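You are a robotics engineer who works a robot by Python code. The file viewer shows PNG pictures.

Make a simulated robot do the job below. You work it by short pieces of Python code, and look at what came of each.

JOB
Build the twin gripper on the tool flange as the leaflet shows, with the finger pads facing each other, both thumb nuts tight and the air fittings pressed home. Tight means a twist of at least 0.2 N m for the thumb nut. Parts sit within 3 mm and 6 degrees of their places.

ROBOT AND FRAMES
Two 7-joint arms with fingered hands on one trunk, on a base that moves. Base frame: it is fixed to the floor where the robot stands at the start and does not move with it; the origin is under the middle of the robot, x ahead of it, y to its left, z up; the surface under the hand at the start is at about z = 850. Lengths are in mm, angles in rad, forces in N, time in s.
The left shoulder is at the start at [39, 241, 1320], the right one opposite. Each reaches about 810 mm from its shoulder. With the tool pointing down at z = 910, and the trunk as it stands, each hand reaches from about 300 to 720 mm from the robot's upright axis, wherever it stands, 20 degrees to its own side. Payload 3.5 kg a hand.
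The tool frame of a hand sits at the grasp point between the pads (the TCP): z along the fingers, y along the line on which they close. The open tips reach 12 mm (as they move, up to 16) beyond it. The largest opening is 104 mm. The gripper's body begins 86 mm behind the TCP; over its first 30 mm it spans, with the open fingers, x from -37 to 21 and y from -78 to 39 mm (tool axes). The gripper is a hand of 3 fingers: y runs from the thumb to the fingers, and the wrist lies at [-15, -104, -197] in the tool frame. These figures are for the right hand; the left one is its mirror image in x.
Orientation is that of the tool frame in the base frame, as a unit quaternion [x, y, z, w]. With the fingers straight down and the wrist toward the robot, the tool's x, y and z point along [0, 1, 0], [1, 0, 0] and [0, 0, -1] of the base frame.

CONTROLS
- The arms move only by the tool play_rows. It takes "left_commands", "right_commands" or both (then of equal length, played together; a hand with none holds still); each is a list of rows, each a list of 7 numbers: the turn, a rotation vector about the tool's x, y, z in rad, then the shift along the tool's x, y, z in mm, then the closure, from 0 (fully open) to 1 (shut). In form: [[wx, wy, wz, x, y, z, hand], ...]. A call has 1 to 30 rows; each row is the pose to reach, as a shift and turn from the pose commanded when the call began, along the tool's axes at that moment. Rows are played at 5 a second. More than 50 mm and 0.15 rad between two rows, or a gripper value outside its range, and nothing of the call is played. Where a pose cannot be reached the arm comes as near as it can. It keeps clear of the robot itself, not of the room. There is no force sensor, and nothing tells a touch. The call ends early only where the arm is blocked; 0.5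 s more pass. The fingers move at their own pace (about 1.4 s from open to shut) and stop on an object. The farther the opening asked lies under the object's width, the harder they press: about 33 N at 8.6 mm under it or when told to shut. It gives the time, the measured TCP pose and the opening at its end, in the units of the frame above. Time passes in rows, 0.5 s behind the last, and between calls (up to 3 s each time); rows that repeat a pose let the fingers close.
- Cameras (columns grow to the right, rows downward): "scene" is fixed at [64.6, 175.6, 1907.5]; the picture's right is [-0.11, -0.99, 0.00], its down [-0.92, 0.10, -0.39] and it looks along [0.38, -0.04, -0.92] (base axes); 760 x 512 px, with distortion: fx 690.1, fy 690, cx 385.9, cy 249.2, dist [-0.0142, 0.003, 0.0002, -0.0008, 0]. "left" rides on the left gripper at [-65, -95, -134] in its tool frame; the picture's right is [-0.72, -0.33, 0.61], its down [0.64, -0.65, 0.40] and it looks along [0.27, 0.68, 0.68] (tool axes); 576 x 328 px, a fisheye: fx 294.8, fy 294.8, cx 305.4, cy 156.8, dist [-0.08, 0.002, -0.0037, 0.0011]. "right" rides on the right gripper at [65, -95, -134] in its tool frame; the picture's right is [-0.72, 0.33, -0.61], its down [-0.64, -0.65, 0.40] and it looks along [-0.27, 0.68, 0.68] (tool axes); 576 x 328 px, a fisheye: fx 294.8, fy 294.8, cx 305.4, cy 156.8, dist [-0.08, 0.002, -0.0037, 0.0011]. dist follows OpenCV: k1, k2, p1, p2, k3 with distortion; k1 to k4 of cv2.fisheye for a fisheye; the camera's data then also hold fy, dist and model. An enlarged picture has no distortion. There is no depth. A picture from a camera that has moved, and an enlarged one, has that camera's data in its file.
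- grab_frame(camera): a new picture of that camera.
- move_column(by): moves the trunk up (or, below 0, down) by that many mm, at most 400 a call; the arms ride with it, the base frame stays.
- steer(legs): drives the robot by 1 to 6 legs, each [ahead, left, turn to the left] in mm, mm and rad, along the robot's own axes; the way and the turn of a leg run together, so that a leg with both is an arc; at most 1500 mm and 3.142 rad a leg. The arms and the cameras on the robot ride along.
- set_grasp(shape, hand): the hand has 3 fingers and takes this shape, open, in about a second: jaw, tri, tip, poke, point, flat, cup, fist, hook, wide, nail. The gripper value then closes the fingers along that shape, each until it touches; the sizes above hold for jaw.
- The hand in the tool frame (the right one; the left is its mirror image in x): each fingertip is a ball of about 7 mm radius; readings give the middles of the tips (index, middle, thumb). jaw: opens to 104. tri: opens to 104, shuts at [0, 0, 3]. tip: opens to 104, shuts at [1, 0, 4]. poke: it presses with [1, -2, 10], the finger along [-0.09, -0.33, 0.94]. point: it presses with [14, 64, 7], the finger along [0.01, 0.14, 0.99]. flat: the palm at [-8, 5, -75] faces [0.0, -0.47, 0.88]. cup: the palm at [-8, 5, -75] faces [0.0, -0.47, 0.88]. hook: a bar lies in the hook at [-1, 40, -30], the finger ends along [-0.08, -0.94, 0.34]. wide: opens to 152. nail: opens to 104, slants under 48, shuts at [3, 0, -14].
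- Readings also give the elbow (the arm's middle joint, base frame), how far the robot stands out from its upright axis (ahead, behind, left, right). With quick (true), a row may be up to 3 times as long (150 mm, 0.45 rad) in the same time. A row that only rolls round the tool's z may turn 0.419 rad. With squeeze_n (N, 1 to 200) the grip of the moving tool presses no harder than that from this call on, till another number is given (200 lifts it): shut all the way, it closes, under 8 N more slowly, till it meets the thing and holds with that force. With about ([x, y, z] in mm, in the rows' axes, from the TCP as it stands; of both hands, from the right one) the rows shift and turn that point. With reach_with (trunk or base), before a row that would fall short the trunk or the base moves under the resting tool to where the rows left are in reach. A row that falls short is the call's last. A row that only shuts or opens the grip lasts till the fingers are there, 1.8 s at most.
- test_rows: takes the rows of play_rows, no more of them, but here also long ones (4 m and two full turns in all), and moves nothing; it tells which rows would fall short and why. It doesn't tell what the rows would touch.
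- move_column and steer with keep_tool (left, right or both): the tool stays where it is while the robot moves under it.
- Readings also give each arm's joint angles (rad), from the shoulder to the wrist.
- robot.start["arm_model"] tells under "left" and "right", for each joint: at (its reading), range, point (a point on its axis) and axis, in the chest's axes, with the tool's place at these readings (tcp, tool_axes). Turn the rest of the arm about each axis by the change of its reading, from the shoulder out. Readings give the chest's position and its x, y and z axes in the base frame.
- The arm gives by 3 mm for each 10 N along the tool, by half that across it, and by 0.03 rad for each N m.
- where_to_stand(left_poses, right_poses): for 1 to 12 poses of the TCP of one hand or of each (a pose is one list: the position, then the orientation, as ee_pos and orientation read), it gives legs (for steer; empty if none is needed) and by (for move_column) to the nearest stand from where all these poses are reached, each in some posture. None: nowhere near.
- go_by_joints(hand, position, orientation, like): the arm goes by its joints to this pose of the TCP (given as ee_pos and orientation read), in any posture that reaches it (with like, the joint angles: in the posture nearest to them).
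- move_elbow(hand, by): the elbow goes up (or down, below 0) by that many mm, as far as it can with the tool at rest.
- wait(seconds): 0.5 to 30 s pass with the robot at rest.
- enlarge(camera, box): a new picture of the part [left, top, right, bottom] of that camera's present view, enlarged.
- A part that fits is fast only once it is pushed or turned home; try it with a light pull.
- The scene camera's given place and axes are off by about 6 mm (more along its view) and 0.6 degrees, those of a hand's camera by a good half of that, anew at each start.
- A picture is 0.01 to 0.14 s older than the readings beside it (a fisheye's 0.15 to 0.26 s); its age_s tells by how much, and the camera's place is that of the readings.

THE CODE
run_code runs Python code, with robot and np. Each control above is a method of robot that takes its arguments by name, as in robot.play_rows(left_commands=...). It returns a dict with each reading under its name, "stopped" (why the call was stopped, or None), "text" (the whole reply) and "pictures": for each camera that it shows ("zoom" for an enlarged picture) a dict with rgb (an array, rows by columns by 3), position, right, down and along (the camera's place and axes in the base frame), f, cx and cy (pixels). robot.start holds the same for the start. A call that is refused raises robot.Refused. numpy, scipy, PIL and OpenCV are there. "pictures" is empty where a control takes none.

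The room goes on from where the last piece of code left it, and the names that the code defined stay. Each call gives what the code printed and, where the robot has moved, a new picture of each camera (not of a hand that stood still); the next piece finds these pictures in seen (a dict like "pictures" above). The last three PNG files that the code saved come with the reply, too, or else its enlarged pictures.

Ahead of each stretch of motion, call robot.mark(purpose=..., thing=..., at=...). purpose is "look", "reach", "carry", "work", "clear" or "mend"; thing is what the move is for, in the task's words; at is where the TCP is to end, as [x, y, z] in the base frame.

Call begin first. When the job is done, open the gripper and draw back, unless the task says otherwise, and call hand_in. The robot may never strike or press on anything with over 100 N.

Request:
begin()

```text
The code runs in /workdir/runs/start0.
time: 0.0
left_ee_pos: [400.8, 367.8, 1146.2]
left_orientation: [0.707, 0.707, 0.0, -0.001]
left_finger_gap: 103.6
left_shape: jaw
left_fingertips: [[-5.9, 57.6, 2.7], [10.3, 59.8, 4.4], [0.7, -58.7, 1.3]]
left_joint angles: [0.283, 1.075, 0.141, 2.285, 1.026, -1.639, 0.553]
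left_elbow: [95.8, 506.8, 1189.6]
right_ee_pos: [464.8, -84.5, 1096.5]
right_orientation: [0.707, 0.708, -0.001, 0.0]
right_finger_gap: 103.4
right_shape: jaw
right_fingertips: [[5.9, 58.2, 2.8], [-11.6, 58.6, 4.4], [-0.2, -58.4, 2.3]]
right_joint angles: [0.658, 0.026, -0.532, 2.044, 0.002, -1.995, 0.532]
right_elbow: [232.4, -235.3, 1086.6]
trunk travel left (down, up): [-415.0, 339.0]
robot x, y, heading: [-1.5, -1.0, 0.0]
stands out: [541.0, 240.0, 585.0, 304.0]
chest position: [19.4, -0.5, 1321.9]
chest axes: [[0.9985, 0.0, -0.0539], [0.0, 1.0, 0.0], [0.0539, 0.0, 0.9985]]
at 0 s; pictures: scene, right, left
```

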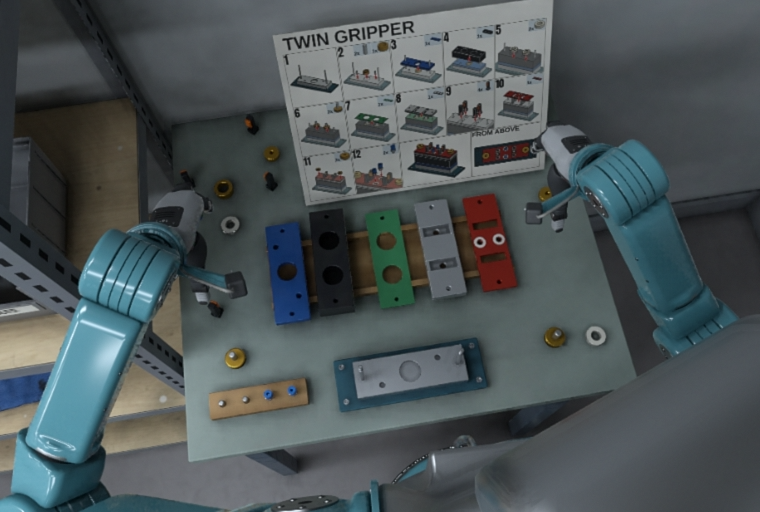

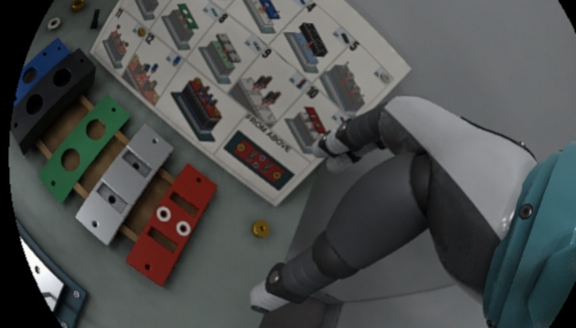

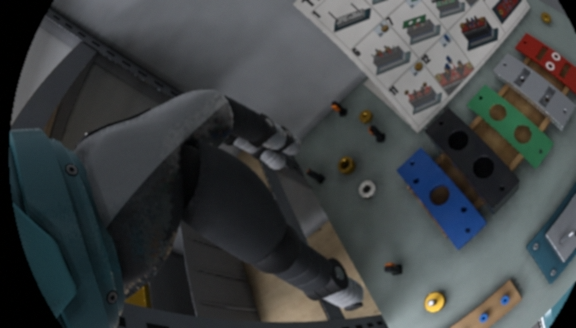

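```python
print(robot.start.keys())
from PIL import Image
def zoom(cam, box, name=None):
    r=robot.enlarge(camera=cam, box=box)
    p=r['pictures']['zoom']
    if name: Image.fromarray(p['rgb']).save(name)
    return p
p=zoom('scene',[270,0,420,110],'a.png')
print({k:v for k,v in p.items() if k!='rgb'}, p['rgb'].shape)
p=zoom('scene',[405,0,555,110],'b.png')
p=zoom('scene',[285,95,425,205],'c.png')
```

```text
dict_keys(['stopped', 'text', 'time', 'left_ee_pos', 'left_orientation', 'left_finger_gap', 'left_shape', 'left_fingertips', 'left_joint angles', 'left_elbow', 'right_ee_pos', 'right_orientation', 'right_finger_gap', 'right_shape', 'right_fingertips', 'right_joint angles', 'right_elbow', 'trunk travel left (down, up)', 'robot x, y, heading', 'stands out', 'chest position', 'chest axes', 'pictures', 'arm_model'])
{'position': array([  64.6,  175.6, 1907.5]), 'right': array([-0.1056, -0.9944,  0.    ]), 'down': array([-0.9175,  0.0975, -0.3856]), 'along': array([ 0.3834, -0.0407, -0.9227]), 'f': 3191.0, 'cx': 569.0, 'cy': 1154.8, 'age_s': 0.045} (511, 760, 3)
at 0 s; pictures: a.png, b.png, c.png
```

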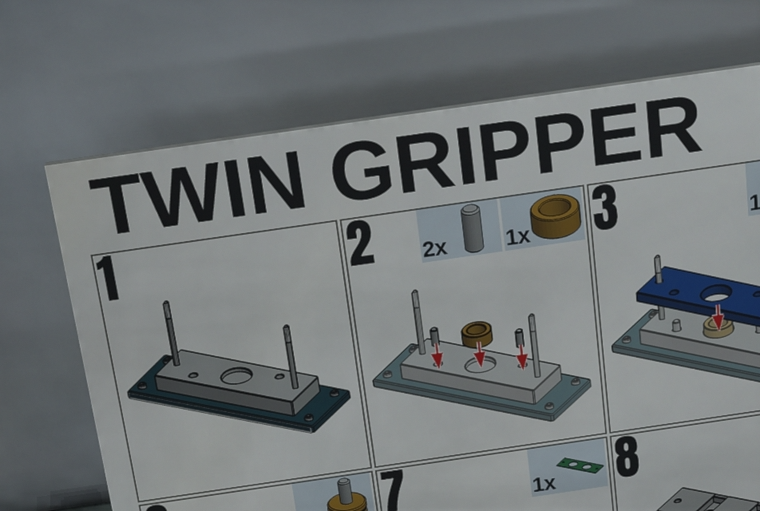

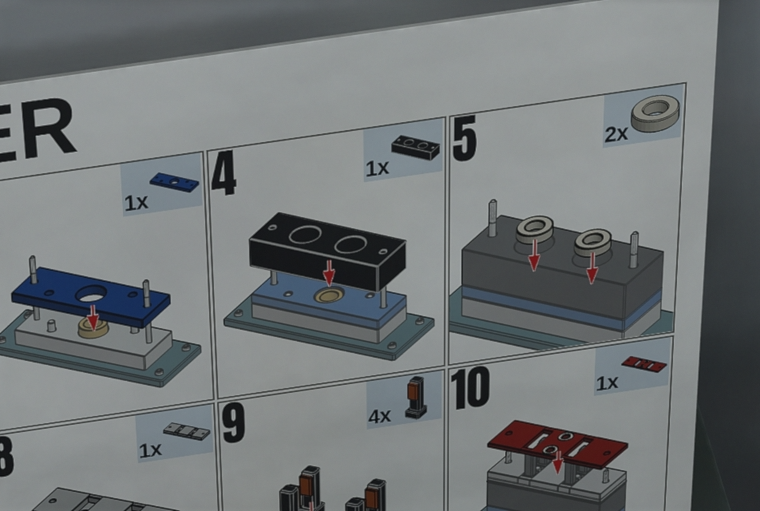

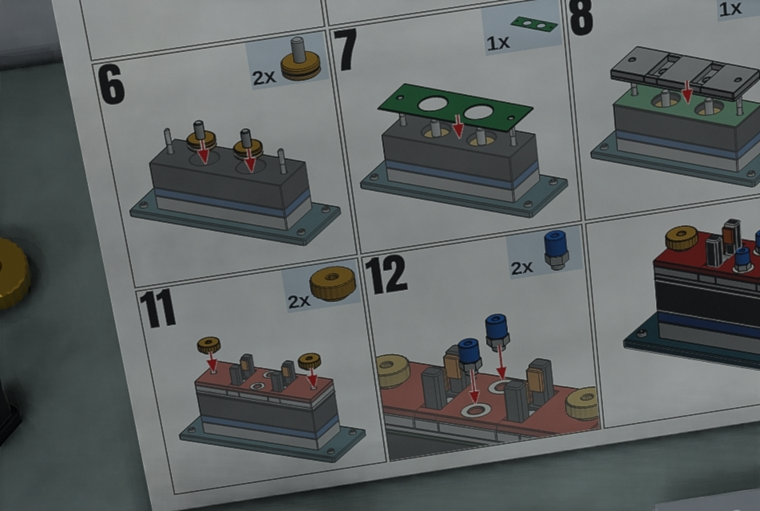

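```python
p=zoom('scene',[395,72,505,146],'a.png')
p=zoom('scene',[455,70,555,140],'b.png')
p=zoom('scene',[400,120,550,190],'c.png')
```

```text
at 0 s; pictures: a.png, b.png, c.png
```

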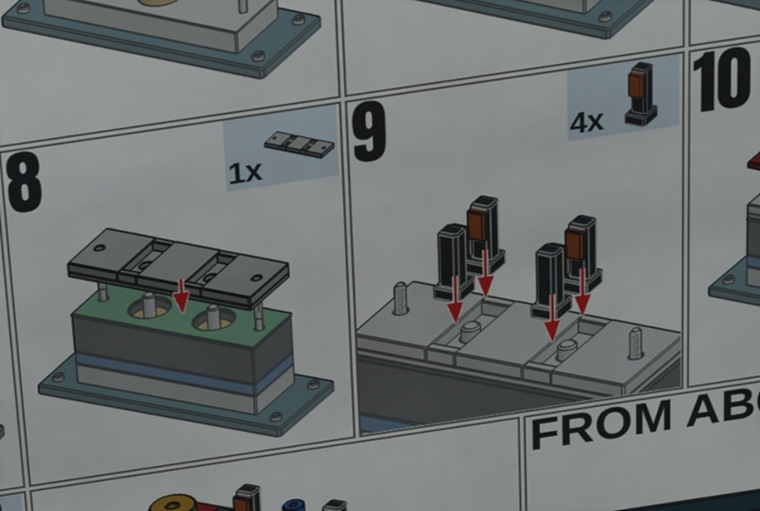

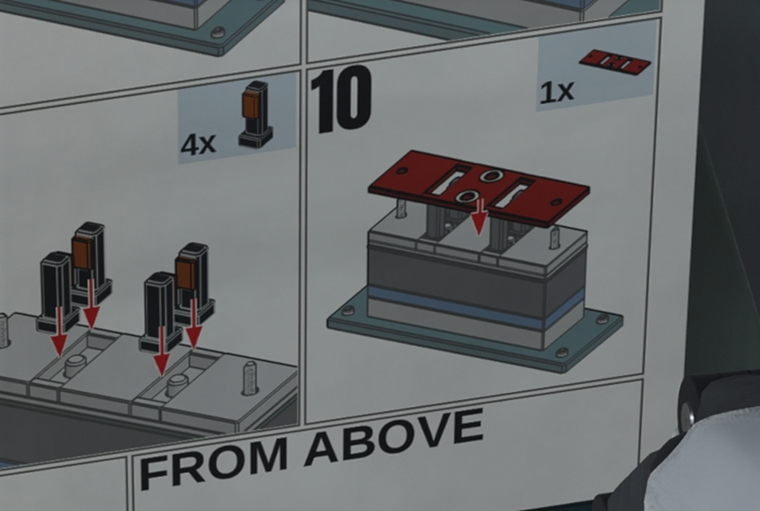

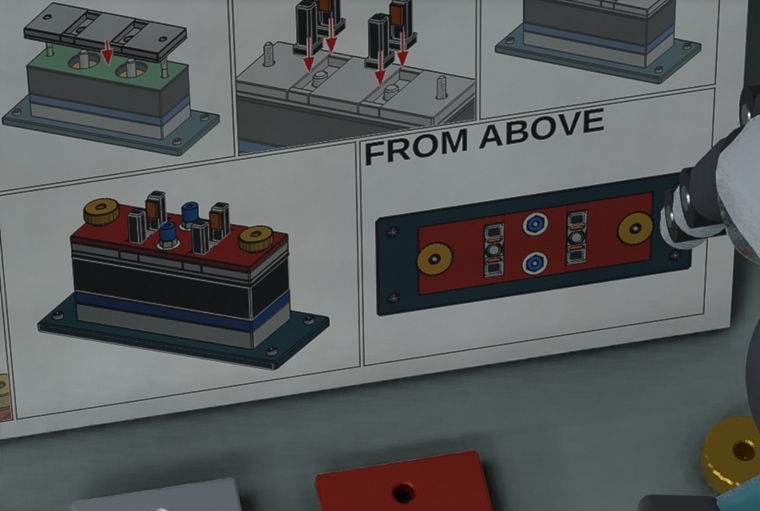

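```python
p=zoom('scene',[170,105,320,245],'a.png')
p=zoom('scene',[255,185,405,335],'b.png')
p=zoom('scene',[395,180,575,310],'c.png')
```

```text
at 0 s; pictures: a.png, b.png, c.png
```

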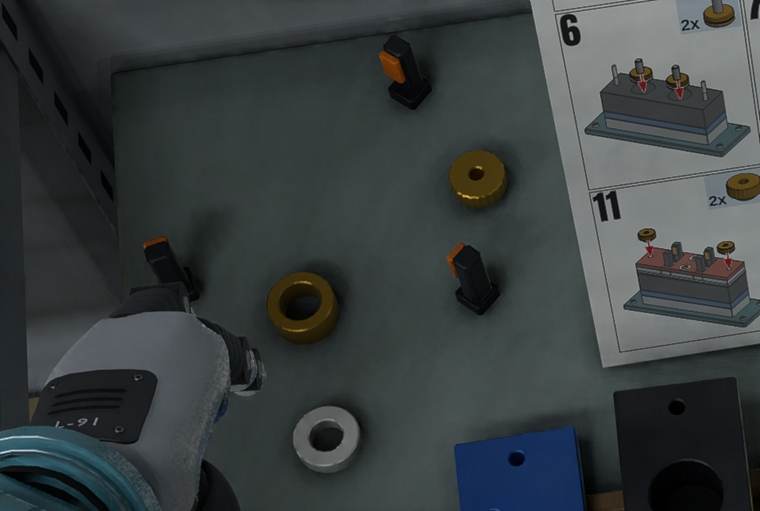

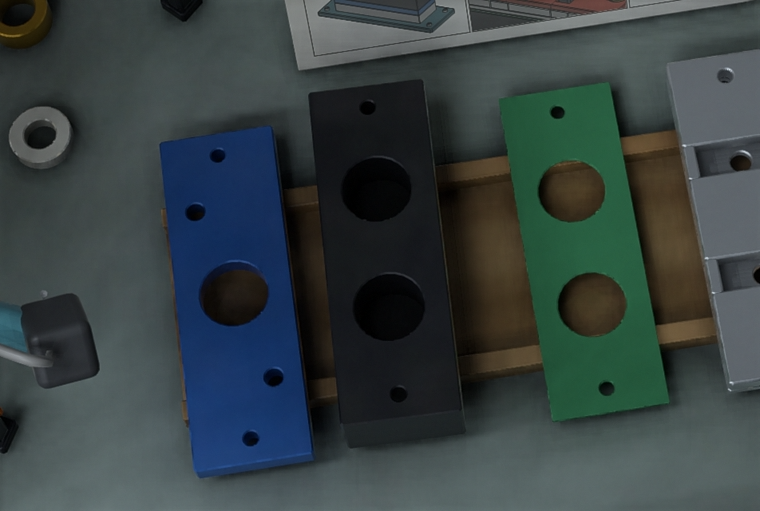

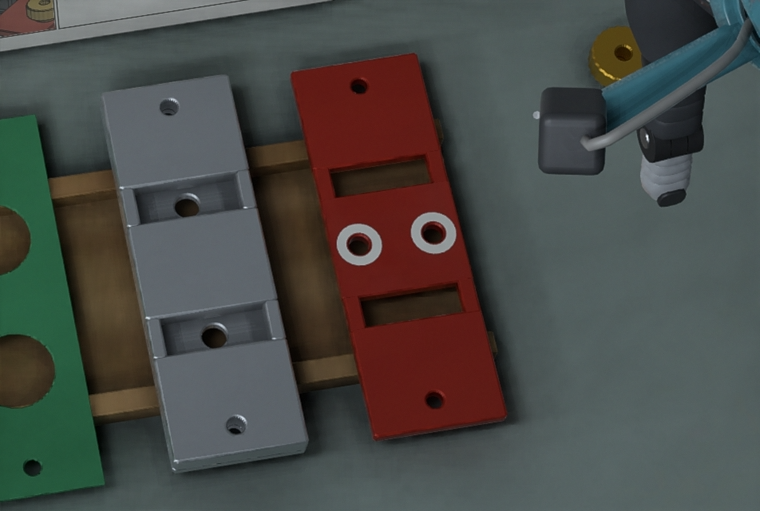

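```python
p=zoom('scene',[190,290,340,425],'a.png')
p=zoom('scene',[330,320,500,420],'b.png')
p=zoom('scene',[520,300,630,370],'c.png')
```

```text
at 0 s; pictures: a.png, b.png, c.png
```

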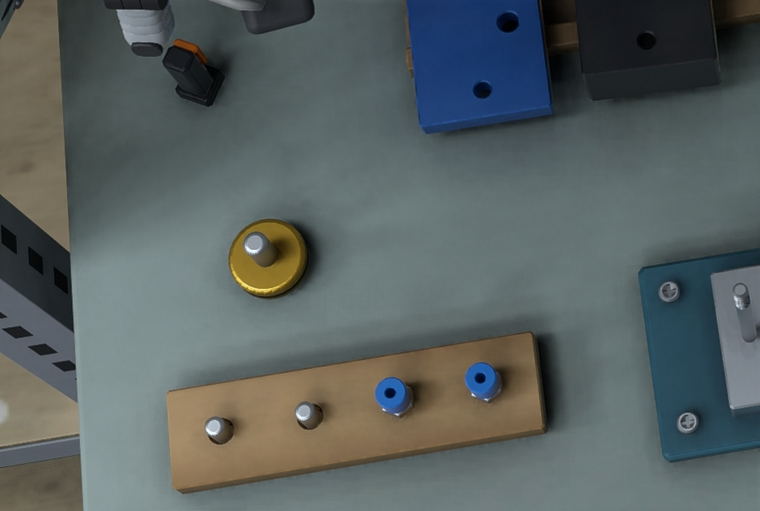

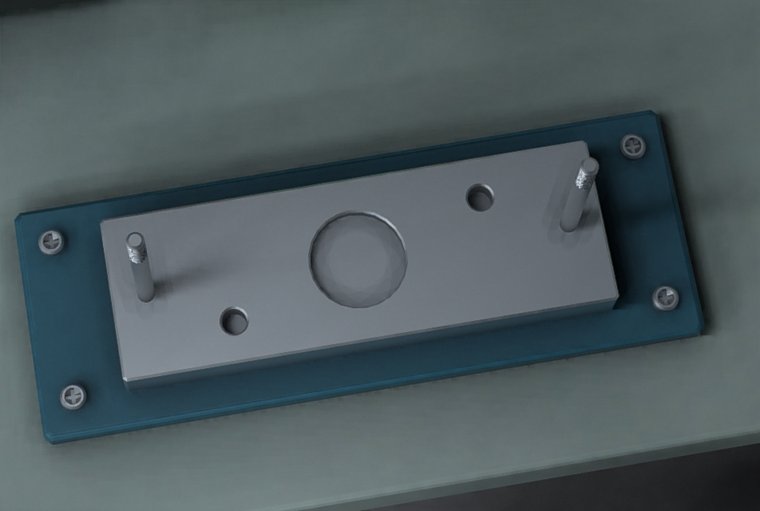

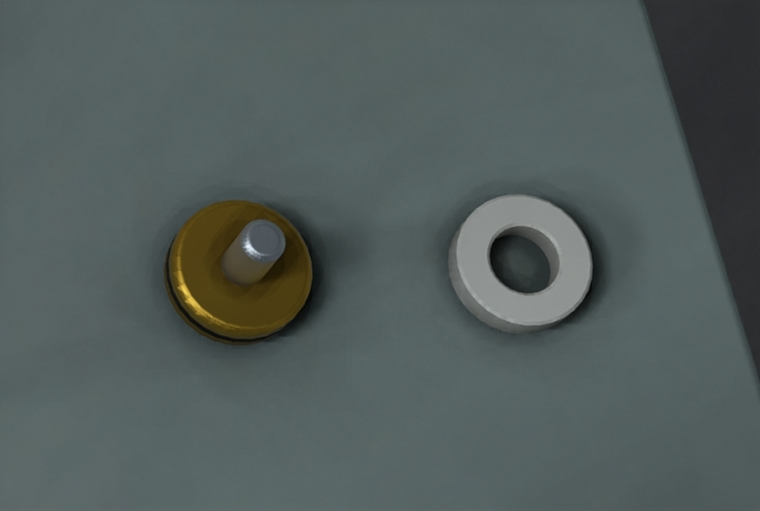

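```python
import time, os
print(robot.start['arm_model'])
for c,p in robot.start['pictures'].items(): print(c,{k:v for k,v in p.items() if k!='rgb'})
print(os.listdir('.'))
p=zoom('scene',[468,135,548,175],'a.png')
p=zoom('scene',[442,90,502,135],'b.png')
p=zoom('scene',[345,145,415,195],'c.png')
```

```text
{'left': {'at': [0.28257, 1.07477, 0.1419, 2.28481, 1.02625, -1.63869, 0.55414], 'range': [[-1.15192, 2.96706], [-0.40143, 2.56563], [-2.56563, 2.56563], [0.03491, 2.51327], [-2.86234, 2.86234], [-2.00713, 2.00713], [-3.00197, 3.00197]], 'point': [[20.0, 173.5, 0.0], [20.0, 240.5, 0.0], [32.0, 320.1, -41.3], [86.3, 507.7, -126.5], [160.4, 481.3, -75.7], [275.0, 381.9, 37.6], [310.4, 381.9, -4.5]], 'axis': [[0.0, -1.0, 0.0], [0.9603, 0.0, 0.2789], [-0.1327, -0.8795, 0.457], [0.3786, -0.4711, -0.7967], [-0.6054, 0.5251, -0.5982], [-0.4027, -0.8503, -0.3389], [-0.6439, 0.0, 0.7651]], 'slides': [False, False, False, False, False, False, False], 'tcp': [389.9, 366.8, -153.8], 'tool_axes': [[0.0001, 1.0, 0.0], [0.9986, -0.0001, 0.0538], [0.0538, 0.0, -0.9986]]}, 'right': {'at': [0.65764, 0.02583, -0.5325, 2.04378, 0.00122, -1.99456, 0.53302], 'range': [[-1.15192, 2.96706], [-0.40143, 2.56563], [-2.56563, 2.56563], [0.03491, 2.51327], [-2.86234, 2.86234], [-2.00713, 2.00713], [-3.00197, 3.00197]], 'point': [[20.0, -173.5, 0.0], [20.0, -240.5, 0.0], [75.3, -242.9, -71.6], [224.1, -233.7, -223.8], [278.7, -186.4, -164.2], [342.2, -98.7, -9.0], [377.6, -98.7, -51.1]], 'axis': [[0.0, -1.0, 0.0], [-0.7914, 0.0, -0.6113], [0.611, -0.0258, -0.7912], [0.3883, -0.8612, 0.3279], [0.3357, 0.4636, 0.82], [0.3893, -0.861, 0.3274], [0.6439, 0.0002, -0.7651]], 'slides': [False, False, False, False, False, False, False], 'tcp': [457.1, -83.5, -200.3], 'tool_axes': [[-0.0006, 1.0, -0.0002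], [0.9986, 0.0006, 0.0537], [0.0537, -0.0002, -0.9986]]}}
scene {'position': array([  64.6,  175.6, 1907.5]), 'right': array([-0.1056, -0.9944,  0.    ]), 'down': array([-0.9175,  0.0975, -0.3856]), 'along': array([ 0.3834, -0.0407, -0.9227]), 'f': 690.1, 'cx': 385.9, 'cy': 249.2, 'fy': 690.0, 'dist': array([-0.0142,  0.003 ,  0.0002, -0.0008,  0.    ]), 'model': 'radial', 'age_s': 0.045}
right {'position': array([ 370.1,  -19.2, 1229.6]), 'right': array([ 0.3274, -0.7185,  0.6137]), 'down': array([-0.6511, -0.6422, -0.4046]), 'along': array([ 0.6848, -0.2671, -0.6781]), 'f': 294.8, 'cx': 305.4, 'cy': 156.8, 'fy': 294.8, 'dist': array([-0.08  ,  0.002 , -0.0037,  0.0011]), 'model': 'fisheye', 'age_s': 0.183}
left {'position': array([ 305.2,  302. , 1279.5]), 'right': array([-0.3256, -0.7189, -0.6141]), 'down': array([-0.6519,  0.6411, -0.4049]), 'along': array([ 0.6848,  0.2686, -0.6774]), 'f': 294.8, 'cx': 305.4, 'cy': 156.8, 'fy': 294.8, 'dist': array([-0.08  ,  0.002 , -0.0037,  0.0011]), 'model': 'fisheye', 'age_s': 0.197}
['now.json', '.link', '.new', 'a.png', '.mark', 'c.png', '.shown', 'printed.txt', 'pics', 'b.png']
at 0 s; pictures: a.png, b.png, c.png
```

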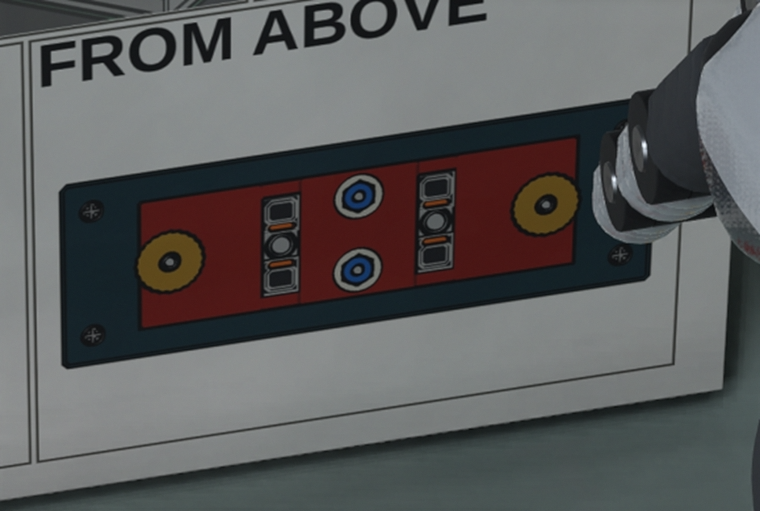

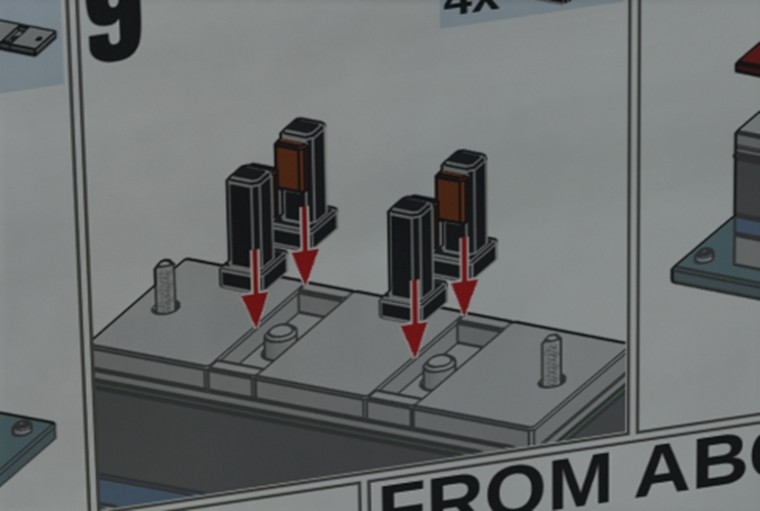

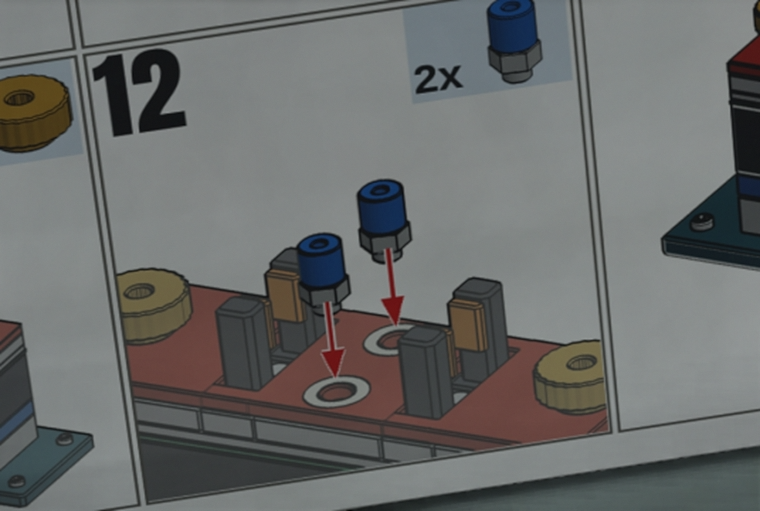

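```python
lib = r'''
import numpy as np, cv2, pickle, os
from PIL import Image, ImageDraw
from scipy.spatial.transform import Rotation as Rot
from scipy.optimize import least_squares
np.set_printoptions(precision=2, suppress=True, linewidth=160)
def camR(p):
    M=np.array([p['right'],p['down'],p['along']],float).T
    u,_,vt=np.linalg.svd(M); return u@vt
def proj_c(Pc,p):
    Pc=np.atleast_2d(Pc)
    x=Pc[:,0]/Pc[:,2]; y=Pc[:,1]/Pc[:,2]
    m=p.get('model')
    if m=='fisheye':
        r=np.hypot(Pc[:,0],Pc[:,1]); th=np.arctan2(r,Pc[:,2]); k=p['dist']
        td=th*(1+k[0]*th**2+k[1]*th**4+k[2]*th**6+k[3]*th**8)
        x=Pc[:,0]/np.maximum(r,1e-9)*td; y=Pc[:,1]/np.maximum(r,1e-9)*td
    elif m=='radial':
        k1,k2,p1,p2,k3=p['dist']; r2=x*x+y*y; a=1+k1*r2+k2*r2*r2+k3*r2**3
        x,y=x*a+2*p1*x*y+p2*(r2+2*x*x), y*a+p1*(r2+2*y*y)+2*p2*x*y
    return np.c_[p['f']*x+p['cx'], p.get('fy',p['f'])*y+p['cy']]
def proj(P,p):
    P=np.atleast_2d(np.array(P,float))
    return proj_c((P-p['position'])@camR(p),p)
def ray_c(uv,p):
    uv=np.atleast_2d(np.array(uv,float))
    K=np.array([[p['f'],0,p['cx']],[0,p.get('fy',p['f']),p['cy']],[0,0,1.]])
    m=p.get('model')
    if m=='fisheye': xy=cv2.fisheye.undistortPoints(uv[:,None,:],K,np.array(p['dist'],float))[:,0]
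    elif m=='radial': xy=cv2.undistortPoints(uv[:,None,:],K,np.array(p['dist'],float))[:,0]
    else: xy=(uv-[p['cx'],p['cy']])/p['f']
    d=np.c_[xy,np.ones(len(xy))]
    return d/np.linalg.norm(d,axis=1)[:,None]
def ray(uv,p): return ray_c(uv,p)@camR(p).T
def onz(uv,p,z):
    d=ray(uv,p); o=np.array(p['position'],float)
    return (o+d*((z-o[2])/d[:,2])[:,None]).squeeze()
def tri(obs):
    A=np.zeros((3,3)); b=np.zeros(3)
    for uv,p in obs:
        d=ray(uv,p)[0]; M=np.eye(3)-np.outer(d,d); A+=M; b+=M@p['position']
    X=np.linalg.solve(A,b)
    res=[np.linalg.norm(np.cross(X-p['position'],ray(uv,p)[0])) for uv,p in obs]
    return X,np.array(res)
def save(img,name,gain=1.0):
    a=img['rgb'] if isinstance(img,dict) else img
    Image.fromarray(np.clip(a*gain,0,255).astype(np.uint8)).save(name)
def gam(a,g=0.7):
    return (255*(np.asarray(a)/255.)**g).astype(np.uint8)
'''
open('lib.py','w').write(lib)
exec(lib)
S0=robot.start['pictures']
for n,uv in dict(flange=(410,371),studL=(362,376),studR=(459,358),dowel1=(222,404),fit2=(292,391),pistL=(235,358),pistR=(554,337),ringR=(596,336),ringL=(230,225),bush=(224,187),nutL=(272,154),nutR=(546,194),f1=(253,129),f2=(271,186),f3=(190,184),f4=(219,313),blue=(287,272),red=(489,241)).items():
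    print(n,onz(uv,S0['scene'],855))
```

```text
flange [295.86 113.7  855.  ]
studL [295.97 187.92 855.  ]
studR [308.02  35.67 855.  ]
dowel1 [275.77 402.42 855.  ]
fit2 [284.3  296.05 855.  ]
pistL [344.74 381.26 855.  ]
pistR [ 325.34 -117.81  855.  ]
ringR [ 319.86 -184.    855.  ]
ringL [573.39 384.63 855.  ]
bush [646.6  393.55 855.  ]
nutL [703.17 308.76 855.  ]
nutR [ 574.9  -154.33  855.  ]
f1 [758.18 340.32 855.  ]
f2 [639.96 313.12 855.  ]
f3 [658.68 451.75 855.  ]
f4 [420.55 405.   855.  ]
blue [478.93 293.76 855.  ]
red [498.56 -42.83 855.  ]
at 0 s; pictures: none, as the robot has not moved
```

```python
t0=time.time()
def zpix(cam,u,v,mag=6):
    W,H=(760,512) if cam=='scene' else (576,328)
    w=W/mag; h=H/mag
    l=int(round(np.clip(u-w/2,0,W-w))); t=int(round(np.clip(v-h/2,0,H-h)))
    return robot.enlarge(camera=cam,box=[l,t,min(W,int(round(l+w))),min(H,int(round(t+h)))])['pictures']['zoom']
tiles0=[]
for v in np.arange(140,440,66):
    for u in np.arange(225,640,100):
        tiles0.append(zpix('scene',u,v))
print(len(tiles0),time.time()-t0)
for p in tiles0[:3]: print({k:v for k,v in p.items() if k!='rgb'},p['rgb'].shape)
pl=zpix('left',367,188); print({k:v for k,v in pl.items() if k!='rgb'},pl['rgb'].shape)
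save(pl,'a.png')
def ortho(tiles,z,x0,x1,y0,y1,s=4,ret=False):
    # top view: up=+x, left=+y ; s px/mm
    xs=x1-(np.arange(int((x1-x0)*s))+.0)/s; ys=y1-(np.arange(int((y1-y0)*s))+.0)/s
    X,Y=np.meshgrid(xs,ys,indexing='ij'); P=np.c_[X.ravel(),Y.ravel(),np.full(X.size,z)]
    out=np.zeros(X.shape+(3,)); W=np.zeros(X.shape)
    for p in tiles:
        uv=proj(P,p).reshape(X.shape+(2,)).astype(np.float32); h,w=p['rgb'].shape[:2]
        wt=np.clip(np.minimum(np.minimum(uv[...,0],w-1-uv[...,0]),np.minimum(uv[...,1],h-1-uv[...,1])),0,30)
        if wt.max()<=0: continue
        im=cv2.remap(p['rgb'],uv[...,0],uv[...,1],cv2.INTER_CUBIC)
        out+=im*wt[...,None]; W+=wt
    return (out/np.maximum(W,1e-6)[...,None]).astype(np.uint8)
def grid(img,x0,x1,y0,y1,s,step=10):
    im=Image.fromarray(img); d=ImageDraw.Draw(im)
    for x in np.arange(np.ceil(x0/step)*step,x1,step):
        r=(x1-x)*s; d.line([(0,r),(8,r)],fill=(255,255,0)); d.text((10,r-5),'%d'%x,fill=(255,255,0))
    for y in np.arange(np.ceil(y0/step)*step,y1,step):
        c=(y1-y)*s; d.line([(c,0),(c,8)],fill=(255,255,0)); d.text((c-8,10),'%d'%y,fill=(255,255,0))
    return np.array(im)
save(grid(gam(ortho(tiles0,850,170,800,-260,500,1.6)),170,800,-260,500,1.6,50),'b.png')
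```

```text
25 34.61950373649597
{'position': array([  64.6,  175.6, 1907.5]), 'right': array([-0.11, -0.99,  0.  ]), 'down': array([-0.92,  0.1 , -0.39]), 'along': array([ 0.38, -0.04, -0.92]), 'f': 4122.8, 'cx': 1339.0, 'cy': 911.7, 'age_s': 0.045} (511, 760, 3)
{'position': array([  64.6,  175.6, 1907.5]), 'right': array([-0.11, -0.99,  0.  ]), 'down': array([-0.92,  0.1 , -0.39]), 'along': array([ 0.38, -0.04, -0.92]), 'f': 4125.4, 'cx': 741.0, 'cy': 911.7, 'age_s': 0.045} (511, 760, 3)
{'position': array([  64.6,  175.6, 1907.5]), 'right': array([-0.11, -0.99,  0.  ]), 'down': array([-0.92,  0.1 , -0.39]), 'along': array([ 0.38, -0.04, -0.92]), 'f': 4125.4, 'cx': 142.6, 'cy': 911.9, 'age_s': 0.045} (511, 760, 3)
{'position': array([ 305.2,  302. , 1279.5]), 'right': array([-0.33, -0.72, -0.61]), 'down': array([-0.65,  0.64, -0.4 ]), 'along': array([ 0.68,  0.27, -0.68]), 'f': 1618.9, 'cx': -75.1, 'cy': 100.4, 'age_s': 0.197} (576, 576, 3)
at 0 s; pictures: a.png, b.png
```

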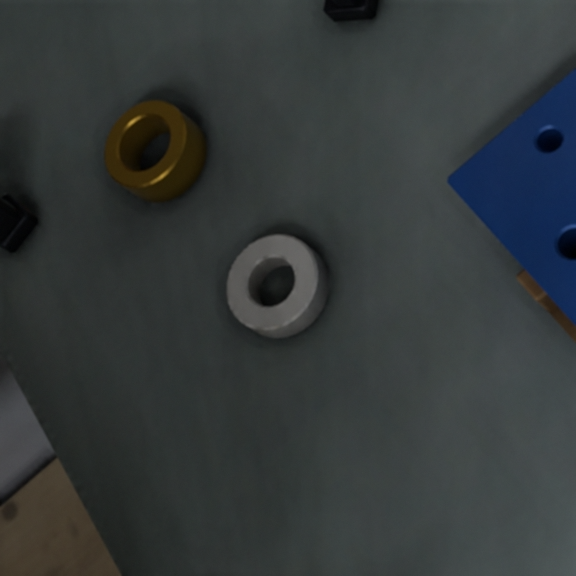

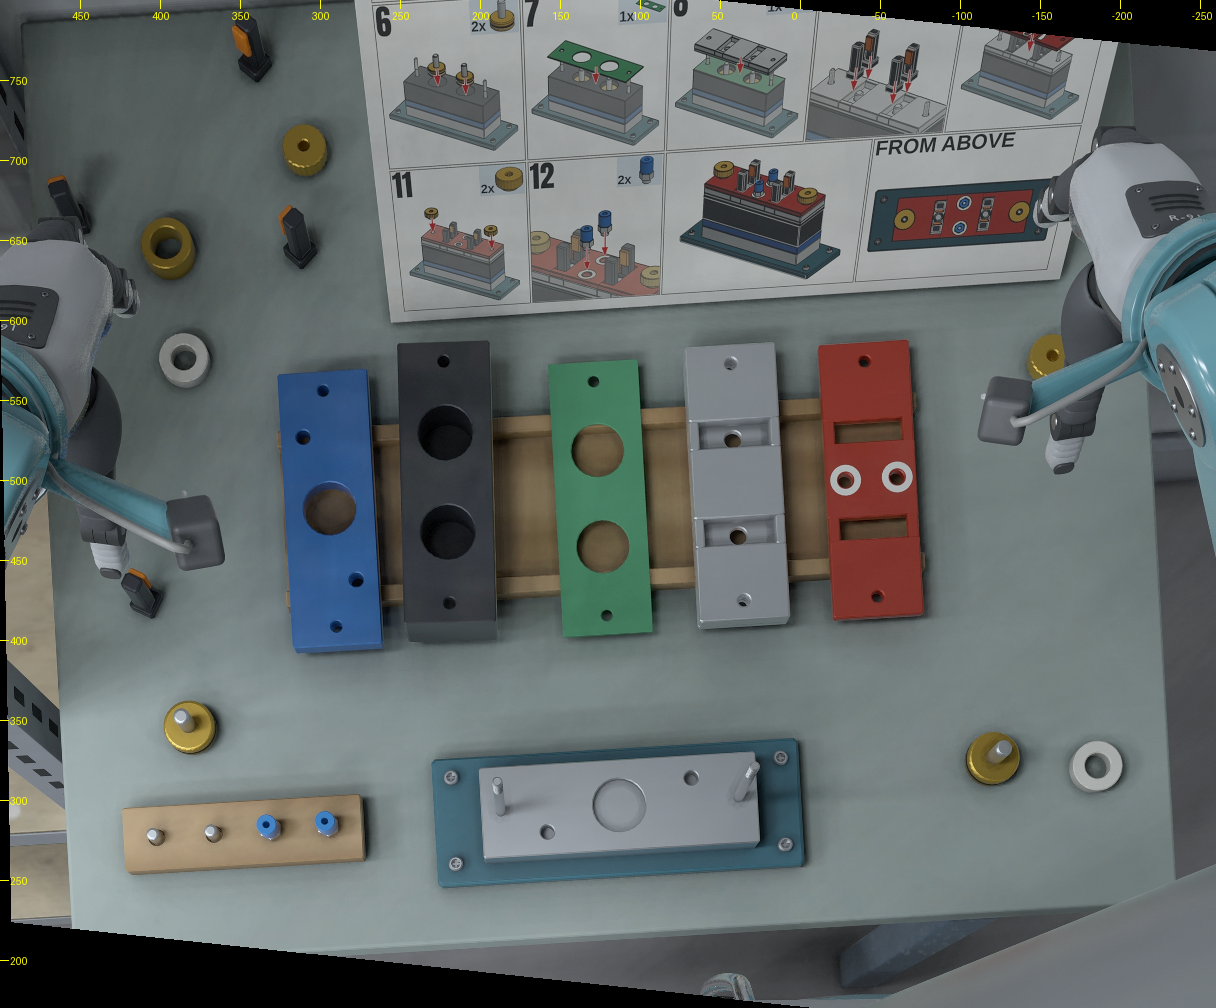

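```python
def zpt(cam,P,base,mag=6):
    uv=proj(P,base[cam])[0]
    W,H=(760,512) if cam=='scene' else (576,328)
    if cam=='scene': w=W/mag; h=H/mag
    else: w=h=W/mag
    l=int(round(np.clip(uv[0]-w/2,0,W-w))); t=int(round(np.clip(uv[1]-h/2,0,H-h)))
    return robot.enlarge(camera=cam,box=[l,t,min(W,int(round(l+w))),min(H,int(round(t+h)))])['pictures']['zoom']
tl0=[];tr0=[]
for u in [340,410,470,528]:
    for v in [48,115,185,245,280]:
        try: tl0.append(robot.enlarge(camera='left',box=[u-48,v-48,u+48,v+48])['pictures']['zoom'])
        except Exception as e: print(u,v,e)
for u in [48,105,170,240]:
    for v in [48,115,185,245,280]:
        try: tr0.append(robot.enlarge(camera='right',box=[u-48,v-48,u+48,v+48])['pictures']['zoom'])
        except Exception as e: print(u,v,e)
print([round(p['f']) for p in tl0]); print([round(p['f']) for p in tr0])
save(grid(gam(ortho(tl0,850,170,800,-260,500,1.6)),170,800,-260,500,1.6,50),'a.png')
save(grid(gam(ortho(tr0,850,170,800,-260,500,1.6)),170,800,-260,500,1.6,50),'b.png')
```

```text
[1365, 1644, 1667, 1472, 1283, 1162, 1373, 1402, 1243, 1071, 778, 992, 1027, 853, 721, 304, 568, 599, 291, 314]
[308, 139, 134, 293, 320, 528, 733, 766, 599, 312, 976, 1189, 1222, 1052, 918, 1287, 1557, 1582, 1400, 1201]
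at 0 s; pictures: a.png, b.png
```

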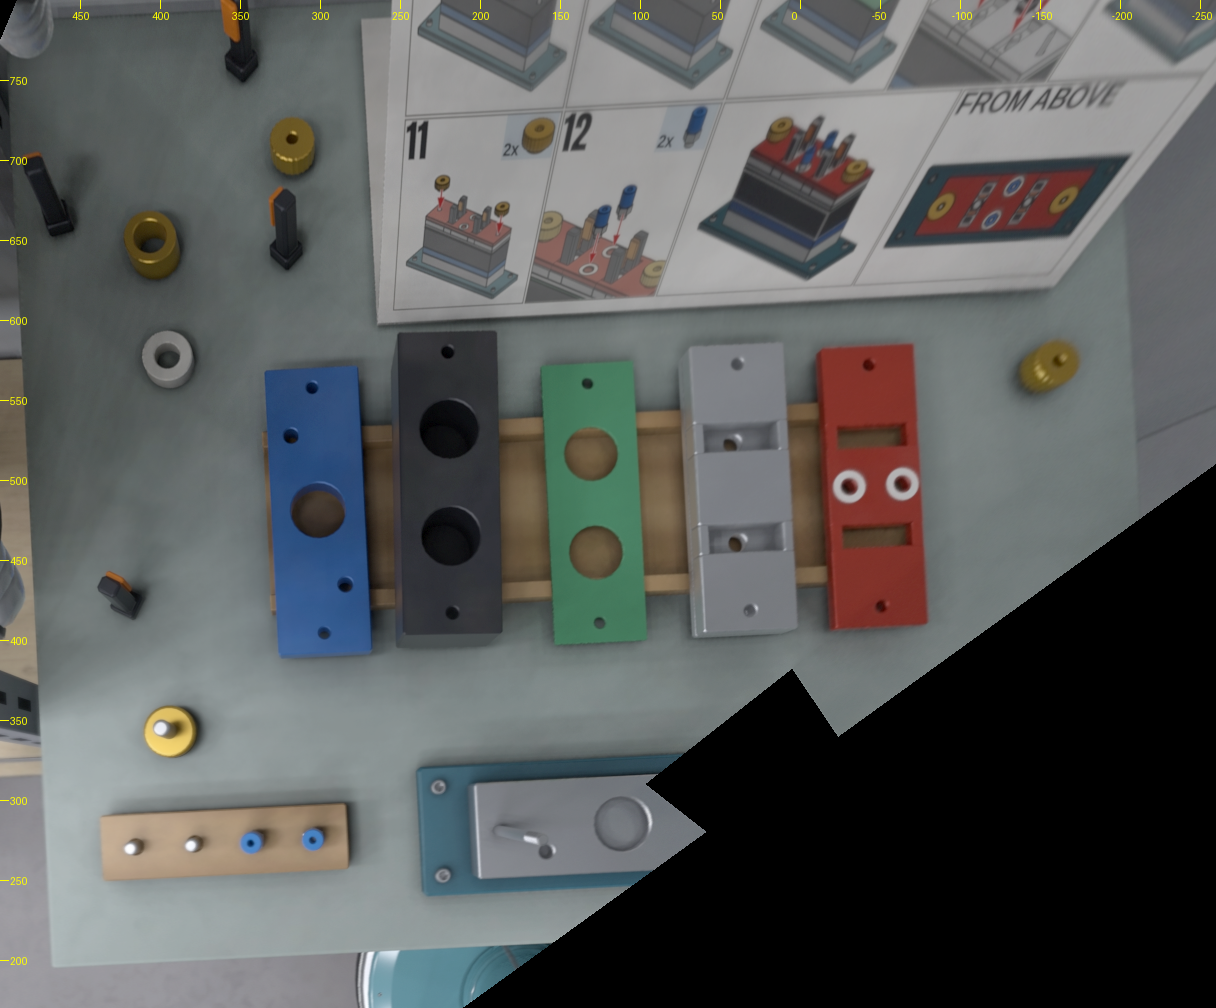

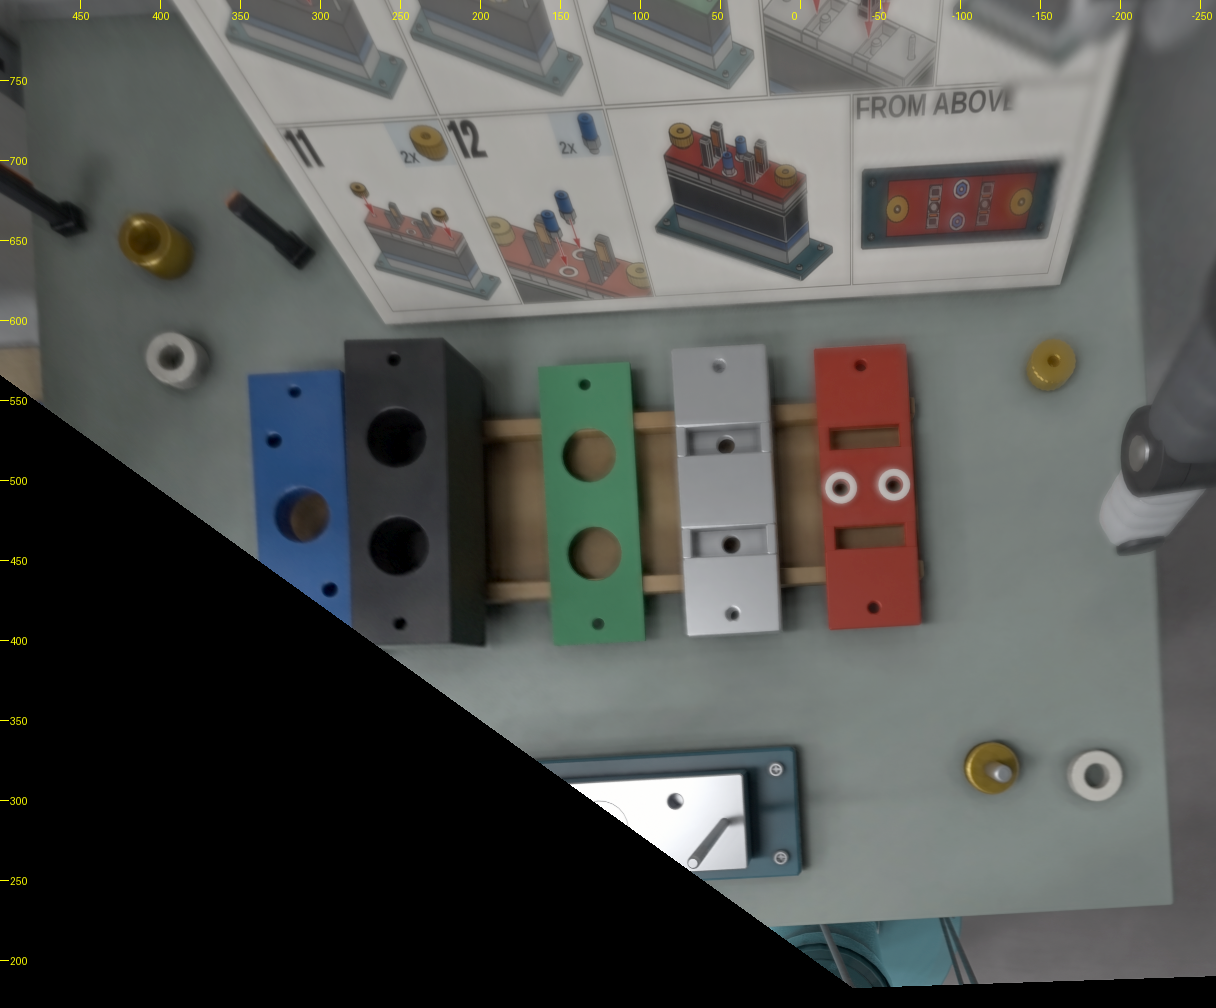

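```python
lib2=r'''
from scipy.ndimage import gaussian_filter1d, map_coordinates
def sample(tiles,P):
    P=np.asarray(P,float); sh=P.shape[:-1]; P=P.reshape(-1,3)
    out=np.zeros((len(P),3)); W=np.zeros(len(P))
    for p in tiles:
        uv=proj(P,p); h,w=p['rgb'].shape[:2]
        wt=np.clip(np.minimum(np.minimum(uv[:,0],w-1-uv[:,0]),np.minimum(uv[:,1],h-1-uv[:,1])),0,30)*(p['f']/1000)**4
        m=wt>0
        if not m.any(): continue
        for c in range(3):
            out[m,c]+=wt[m]*map_coordinates(p['rgb'][...,c].astype(np.float32),[uv[m,1],uv[m,0]],order=1)
        W+=wt
    return (out/np.maximum(W,1e-9)[:,None]).reshape(sh+(3,))
def fitcirc(tiles,z,c0,r0,pol=0,win=1.5,arc=None,it=3,fixr=False,sig=0.2):
    c=np.array(c0[:2],float); r=float(r0)
    a=np.linspace(0,2*np.pi,90,endpoint=False) if arc is None else np.radians(np.linspace(arc[0],arc[1],60))
    for k in range(it):
        rr=np.arange(-win,win+1e-6,0.05)+r
        P=np.stack([c[0]+np.cos(a)[:,None]*rr,c[1]+np.sin(a)[:,None]*rr,np.full((len(a),len(rr)),z)],-1)
        I=np.sqrt(sample(tiles,P))
        g=gaussian_filter1d(I,sig/0.05,axis=1,order=1,mode='nearest')
        s=np.linalg.norm(g,axis=2) if pol==0 else pol*g.sum(2)
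        j=s.argmax(1); w=s.max(1); ok=(j>0)&(j<len(rr)-1)&(w>0.25*np.median(w))
        E=P[np.arange(len(a)),j][ok]
        if fixr:
            f=lambda q:np.hypot(E[:,0]-q[0],E[:,1]-q[1])-r
            q=least_squares(f,c,loss='cauchy',f_scale=0.1); c=q.x
        else:
            f=lambda q:np.hypot(E[:,0]-q[0],E[:,1]-q[1])-q[2]
            q=least_squares(f,[c[0],c[1],r],loss='cauchy',f_scale=0.1); c=q.x[:2]; r=q.x[2]
        win=max(0.7,win*0.7)
    return dict(c=np.r_[c,z],r=r,E=E,q=float(np.mean(np.abs(q.fun)<0.15)*len(E)/len(a)))
def patch(tiles,z,c,half,s=8,g=0.6):
    n=int(2*half*s); t=half-np.arange(n)/s
    X,Y=np.meshgrid(c[0]+t,c[1]+t,indexing='ij')
    return gam(np.clip(sample(tiles,np.stack([X,Y,np.full_like(X,z)],-1)),0,255),g)
def showfit(tiles,F,n=150,label=''):
    half=F['r']*1.25+2; s=n/(2*half)
    im=Image.fromarray(patch(tiles,F['c'][2],F['c'],half,s)).resize((n,n)); d=ImageDraw.Draw(im)
    for a in np.linspace(0,2*np.pi,24,endpoint=False):
        u=(half+F['r']*np.cos(a))*s; v=(half+F['r']*np.sin(a))*s; d.point([(u,v),(u+1,v)],fill=(255,0,255))
    d.text((2,2),label,fill=(255,255,0)); return np.array(im)
def sheet(ims,nc):
    h=max(i.shape[0] for i in ims); w=max(i.shape[1] for i in ims); nr=(len(ims)+nc-1)//nc
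    o=np.zeros((nr*h,nc*w,3),np.uint8)
    for k,i in enumerate(ims): o[k//nc*h:k//nc*h+i.shape[0],k%nc*w:k%nc*w+i.shape[1]]=i
    return o
'''
open('lib2.py','w').write(lib2); exec(lib2)
T0=dict(S=tiles0,L=tl0,R=tr0)
FE=dict(
gF=(26,0,dict(S=(597,450),L=(591,453),R=(589,455))),
gN=(26,0,dict(S=(603,546),L=(596,552),R=(595,553))),
gsF=(5.5,1,dict(S=(593.5,381),L=(587,383),R=(584,384))),
gsN=(5.5,1,dict(S=(606.5,615),L=(599.5,622),R=(598,623))),
rwL=(15,-1,dict(S=(845,480),L=(849,486),R=(840,487))),
rwR=(15,-1,dict(S=(897,477),L=(902,483),R=(893,484))),
ksF=(6,1,dict(S=(443,361),L=(447,351),R=(393,359))),
ksN=(6,1,dict(S=(449,603),L=(452,612),R=(399,623))),
kF=(28,1,dict(S=(445,432),L=(449,428),R=(396,437))),
kN=(28,1,dict(S=(447,531),L=(451,535),R=(398,546))),
bsF=(6,1,dict(S=(323,391),L=(312,387),R=(294,391))),
bsN=(6,1,dict(S=(336,626),L=(324,633))),
bdF=(7.5,1,dict(S=(303,437),L=(291,435),R=(274,440))),
bdN=(7.5,1,dict(S=(357,580),L=(345,584),R=(330,589))),
fC=(27,0,dict(S=(619,805),L=(622,823))),
fdL=(7.5,1,dict(S=(547,831),L=(545,851))),
fdR=(7.5,1,dict(S=(691,777),R=(675,801))),
ringR=(12,1,dict(S=(1097,765),R=(1096,775))),
ringL=(12,1,dict(S=(184,357),L=(168,356),R=(171,357))),
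rsF=(6,1,dict(S=(864,361),L=(868.5,364),R=(860,365))),
rsN=(6,1,dict(S=(877,596),L=(881,605),R=(873,607))),
)
fits={}; ims=[]
for n,(r,pol,o) in FE.items():
    for v,(cu,cv_) in o.items():
        F=fitcirc(T0[v],850,[800-cv_/1.6,500-cu/1.6],r/1.6,pol); fits[n,v]=F
        ims.append(showfit(T0[v],F,130,f"{n} {v} {F['r']:.2f} {F['q']:.1f}"))
save(sheet(ims,9),'a.png')
```

```text
at 0 s; pictures: a.png
```

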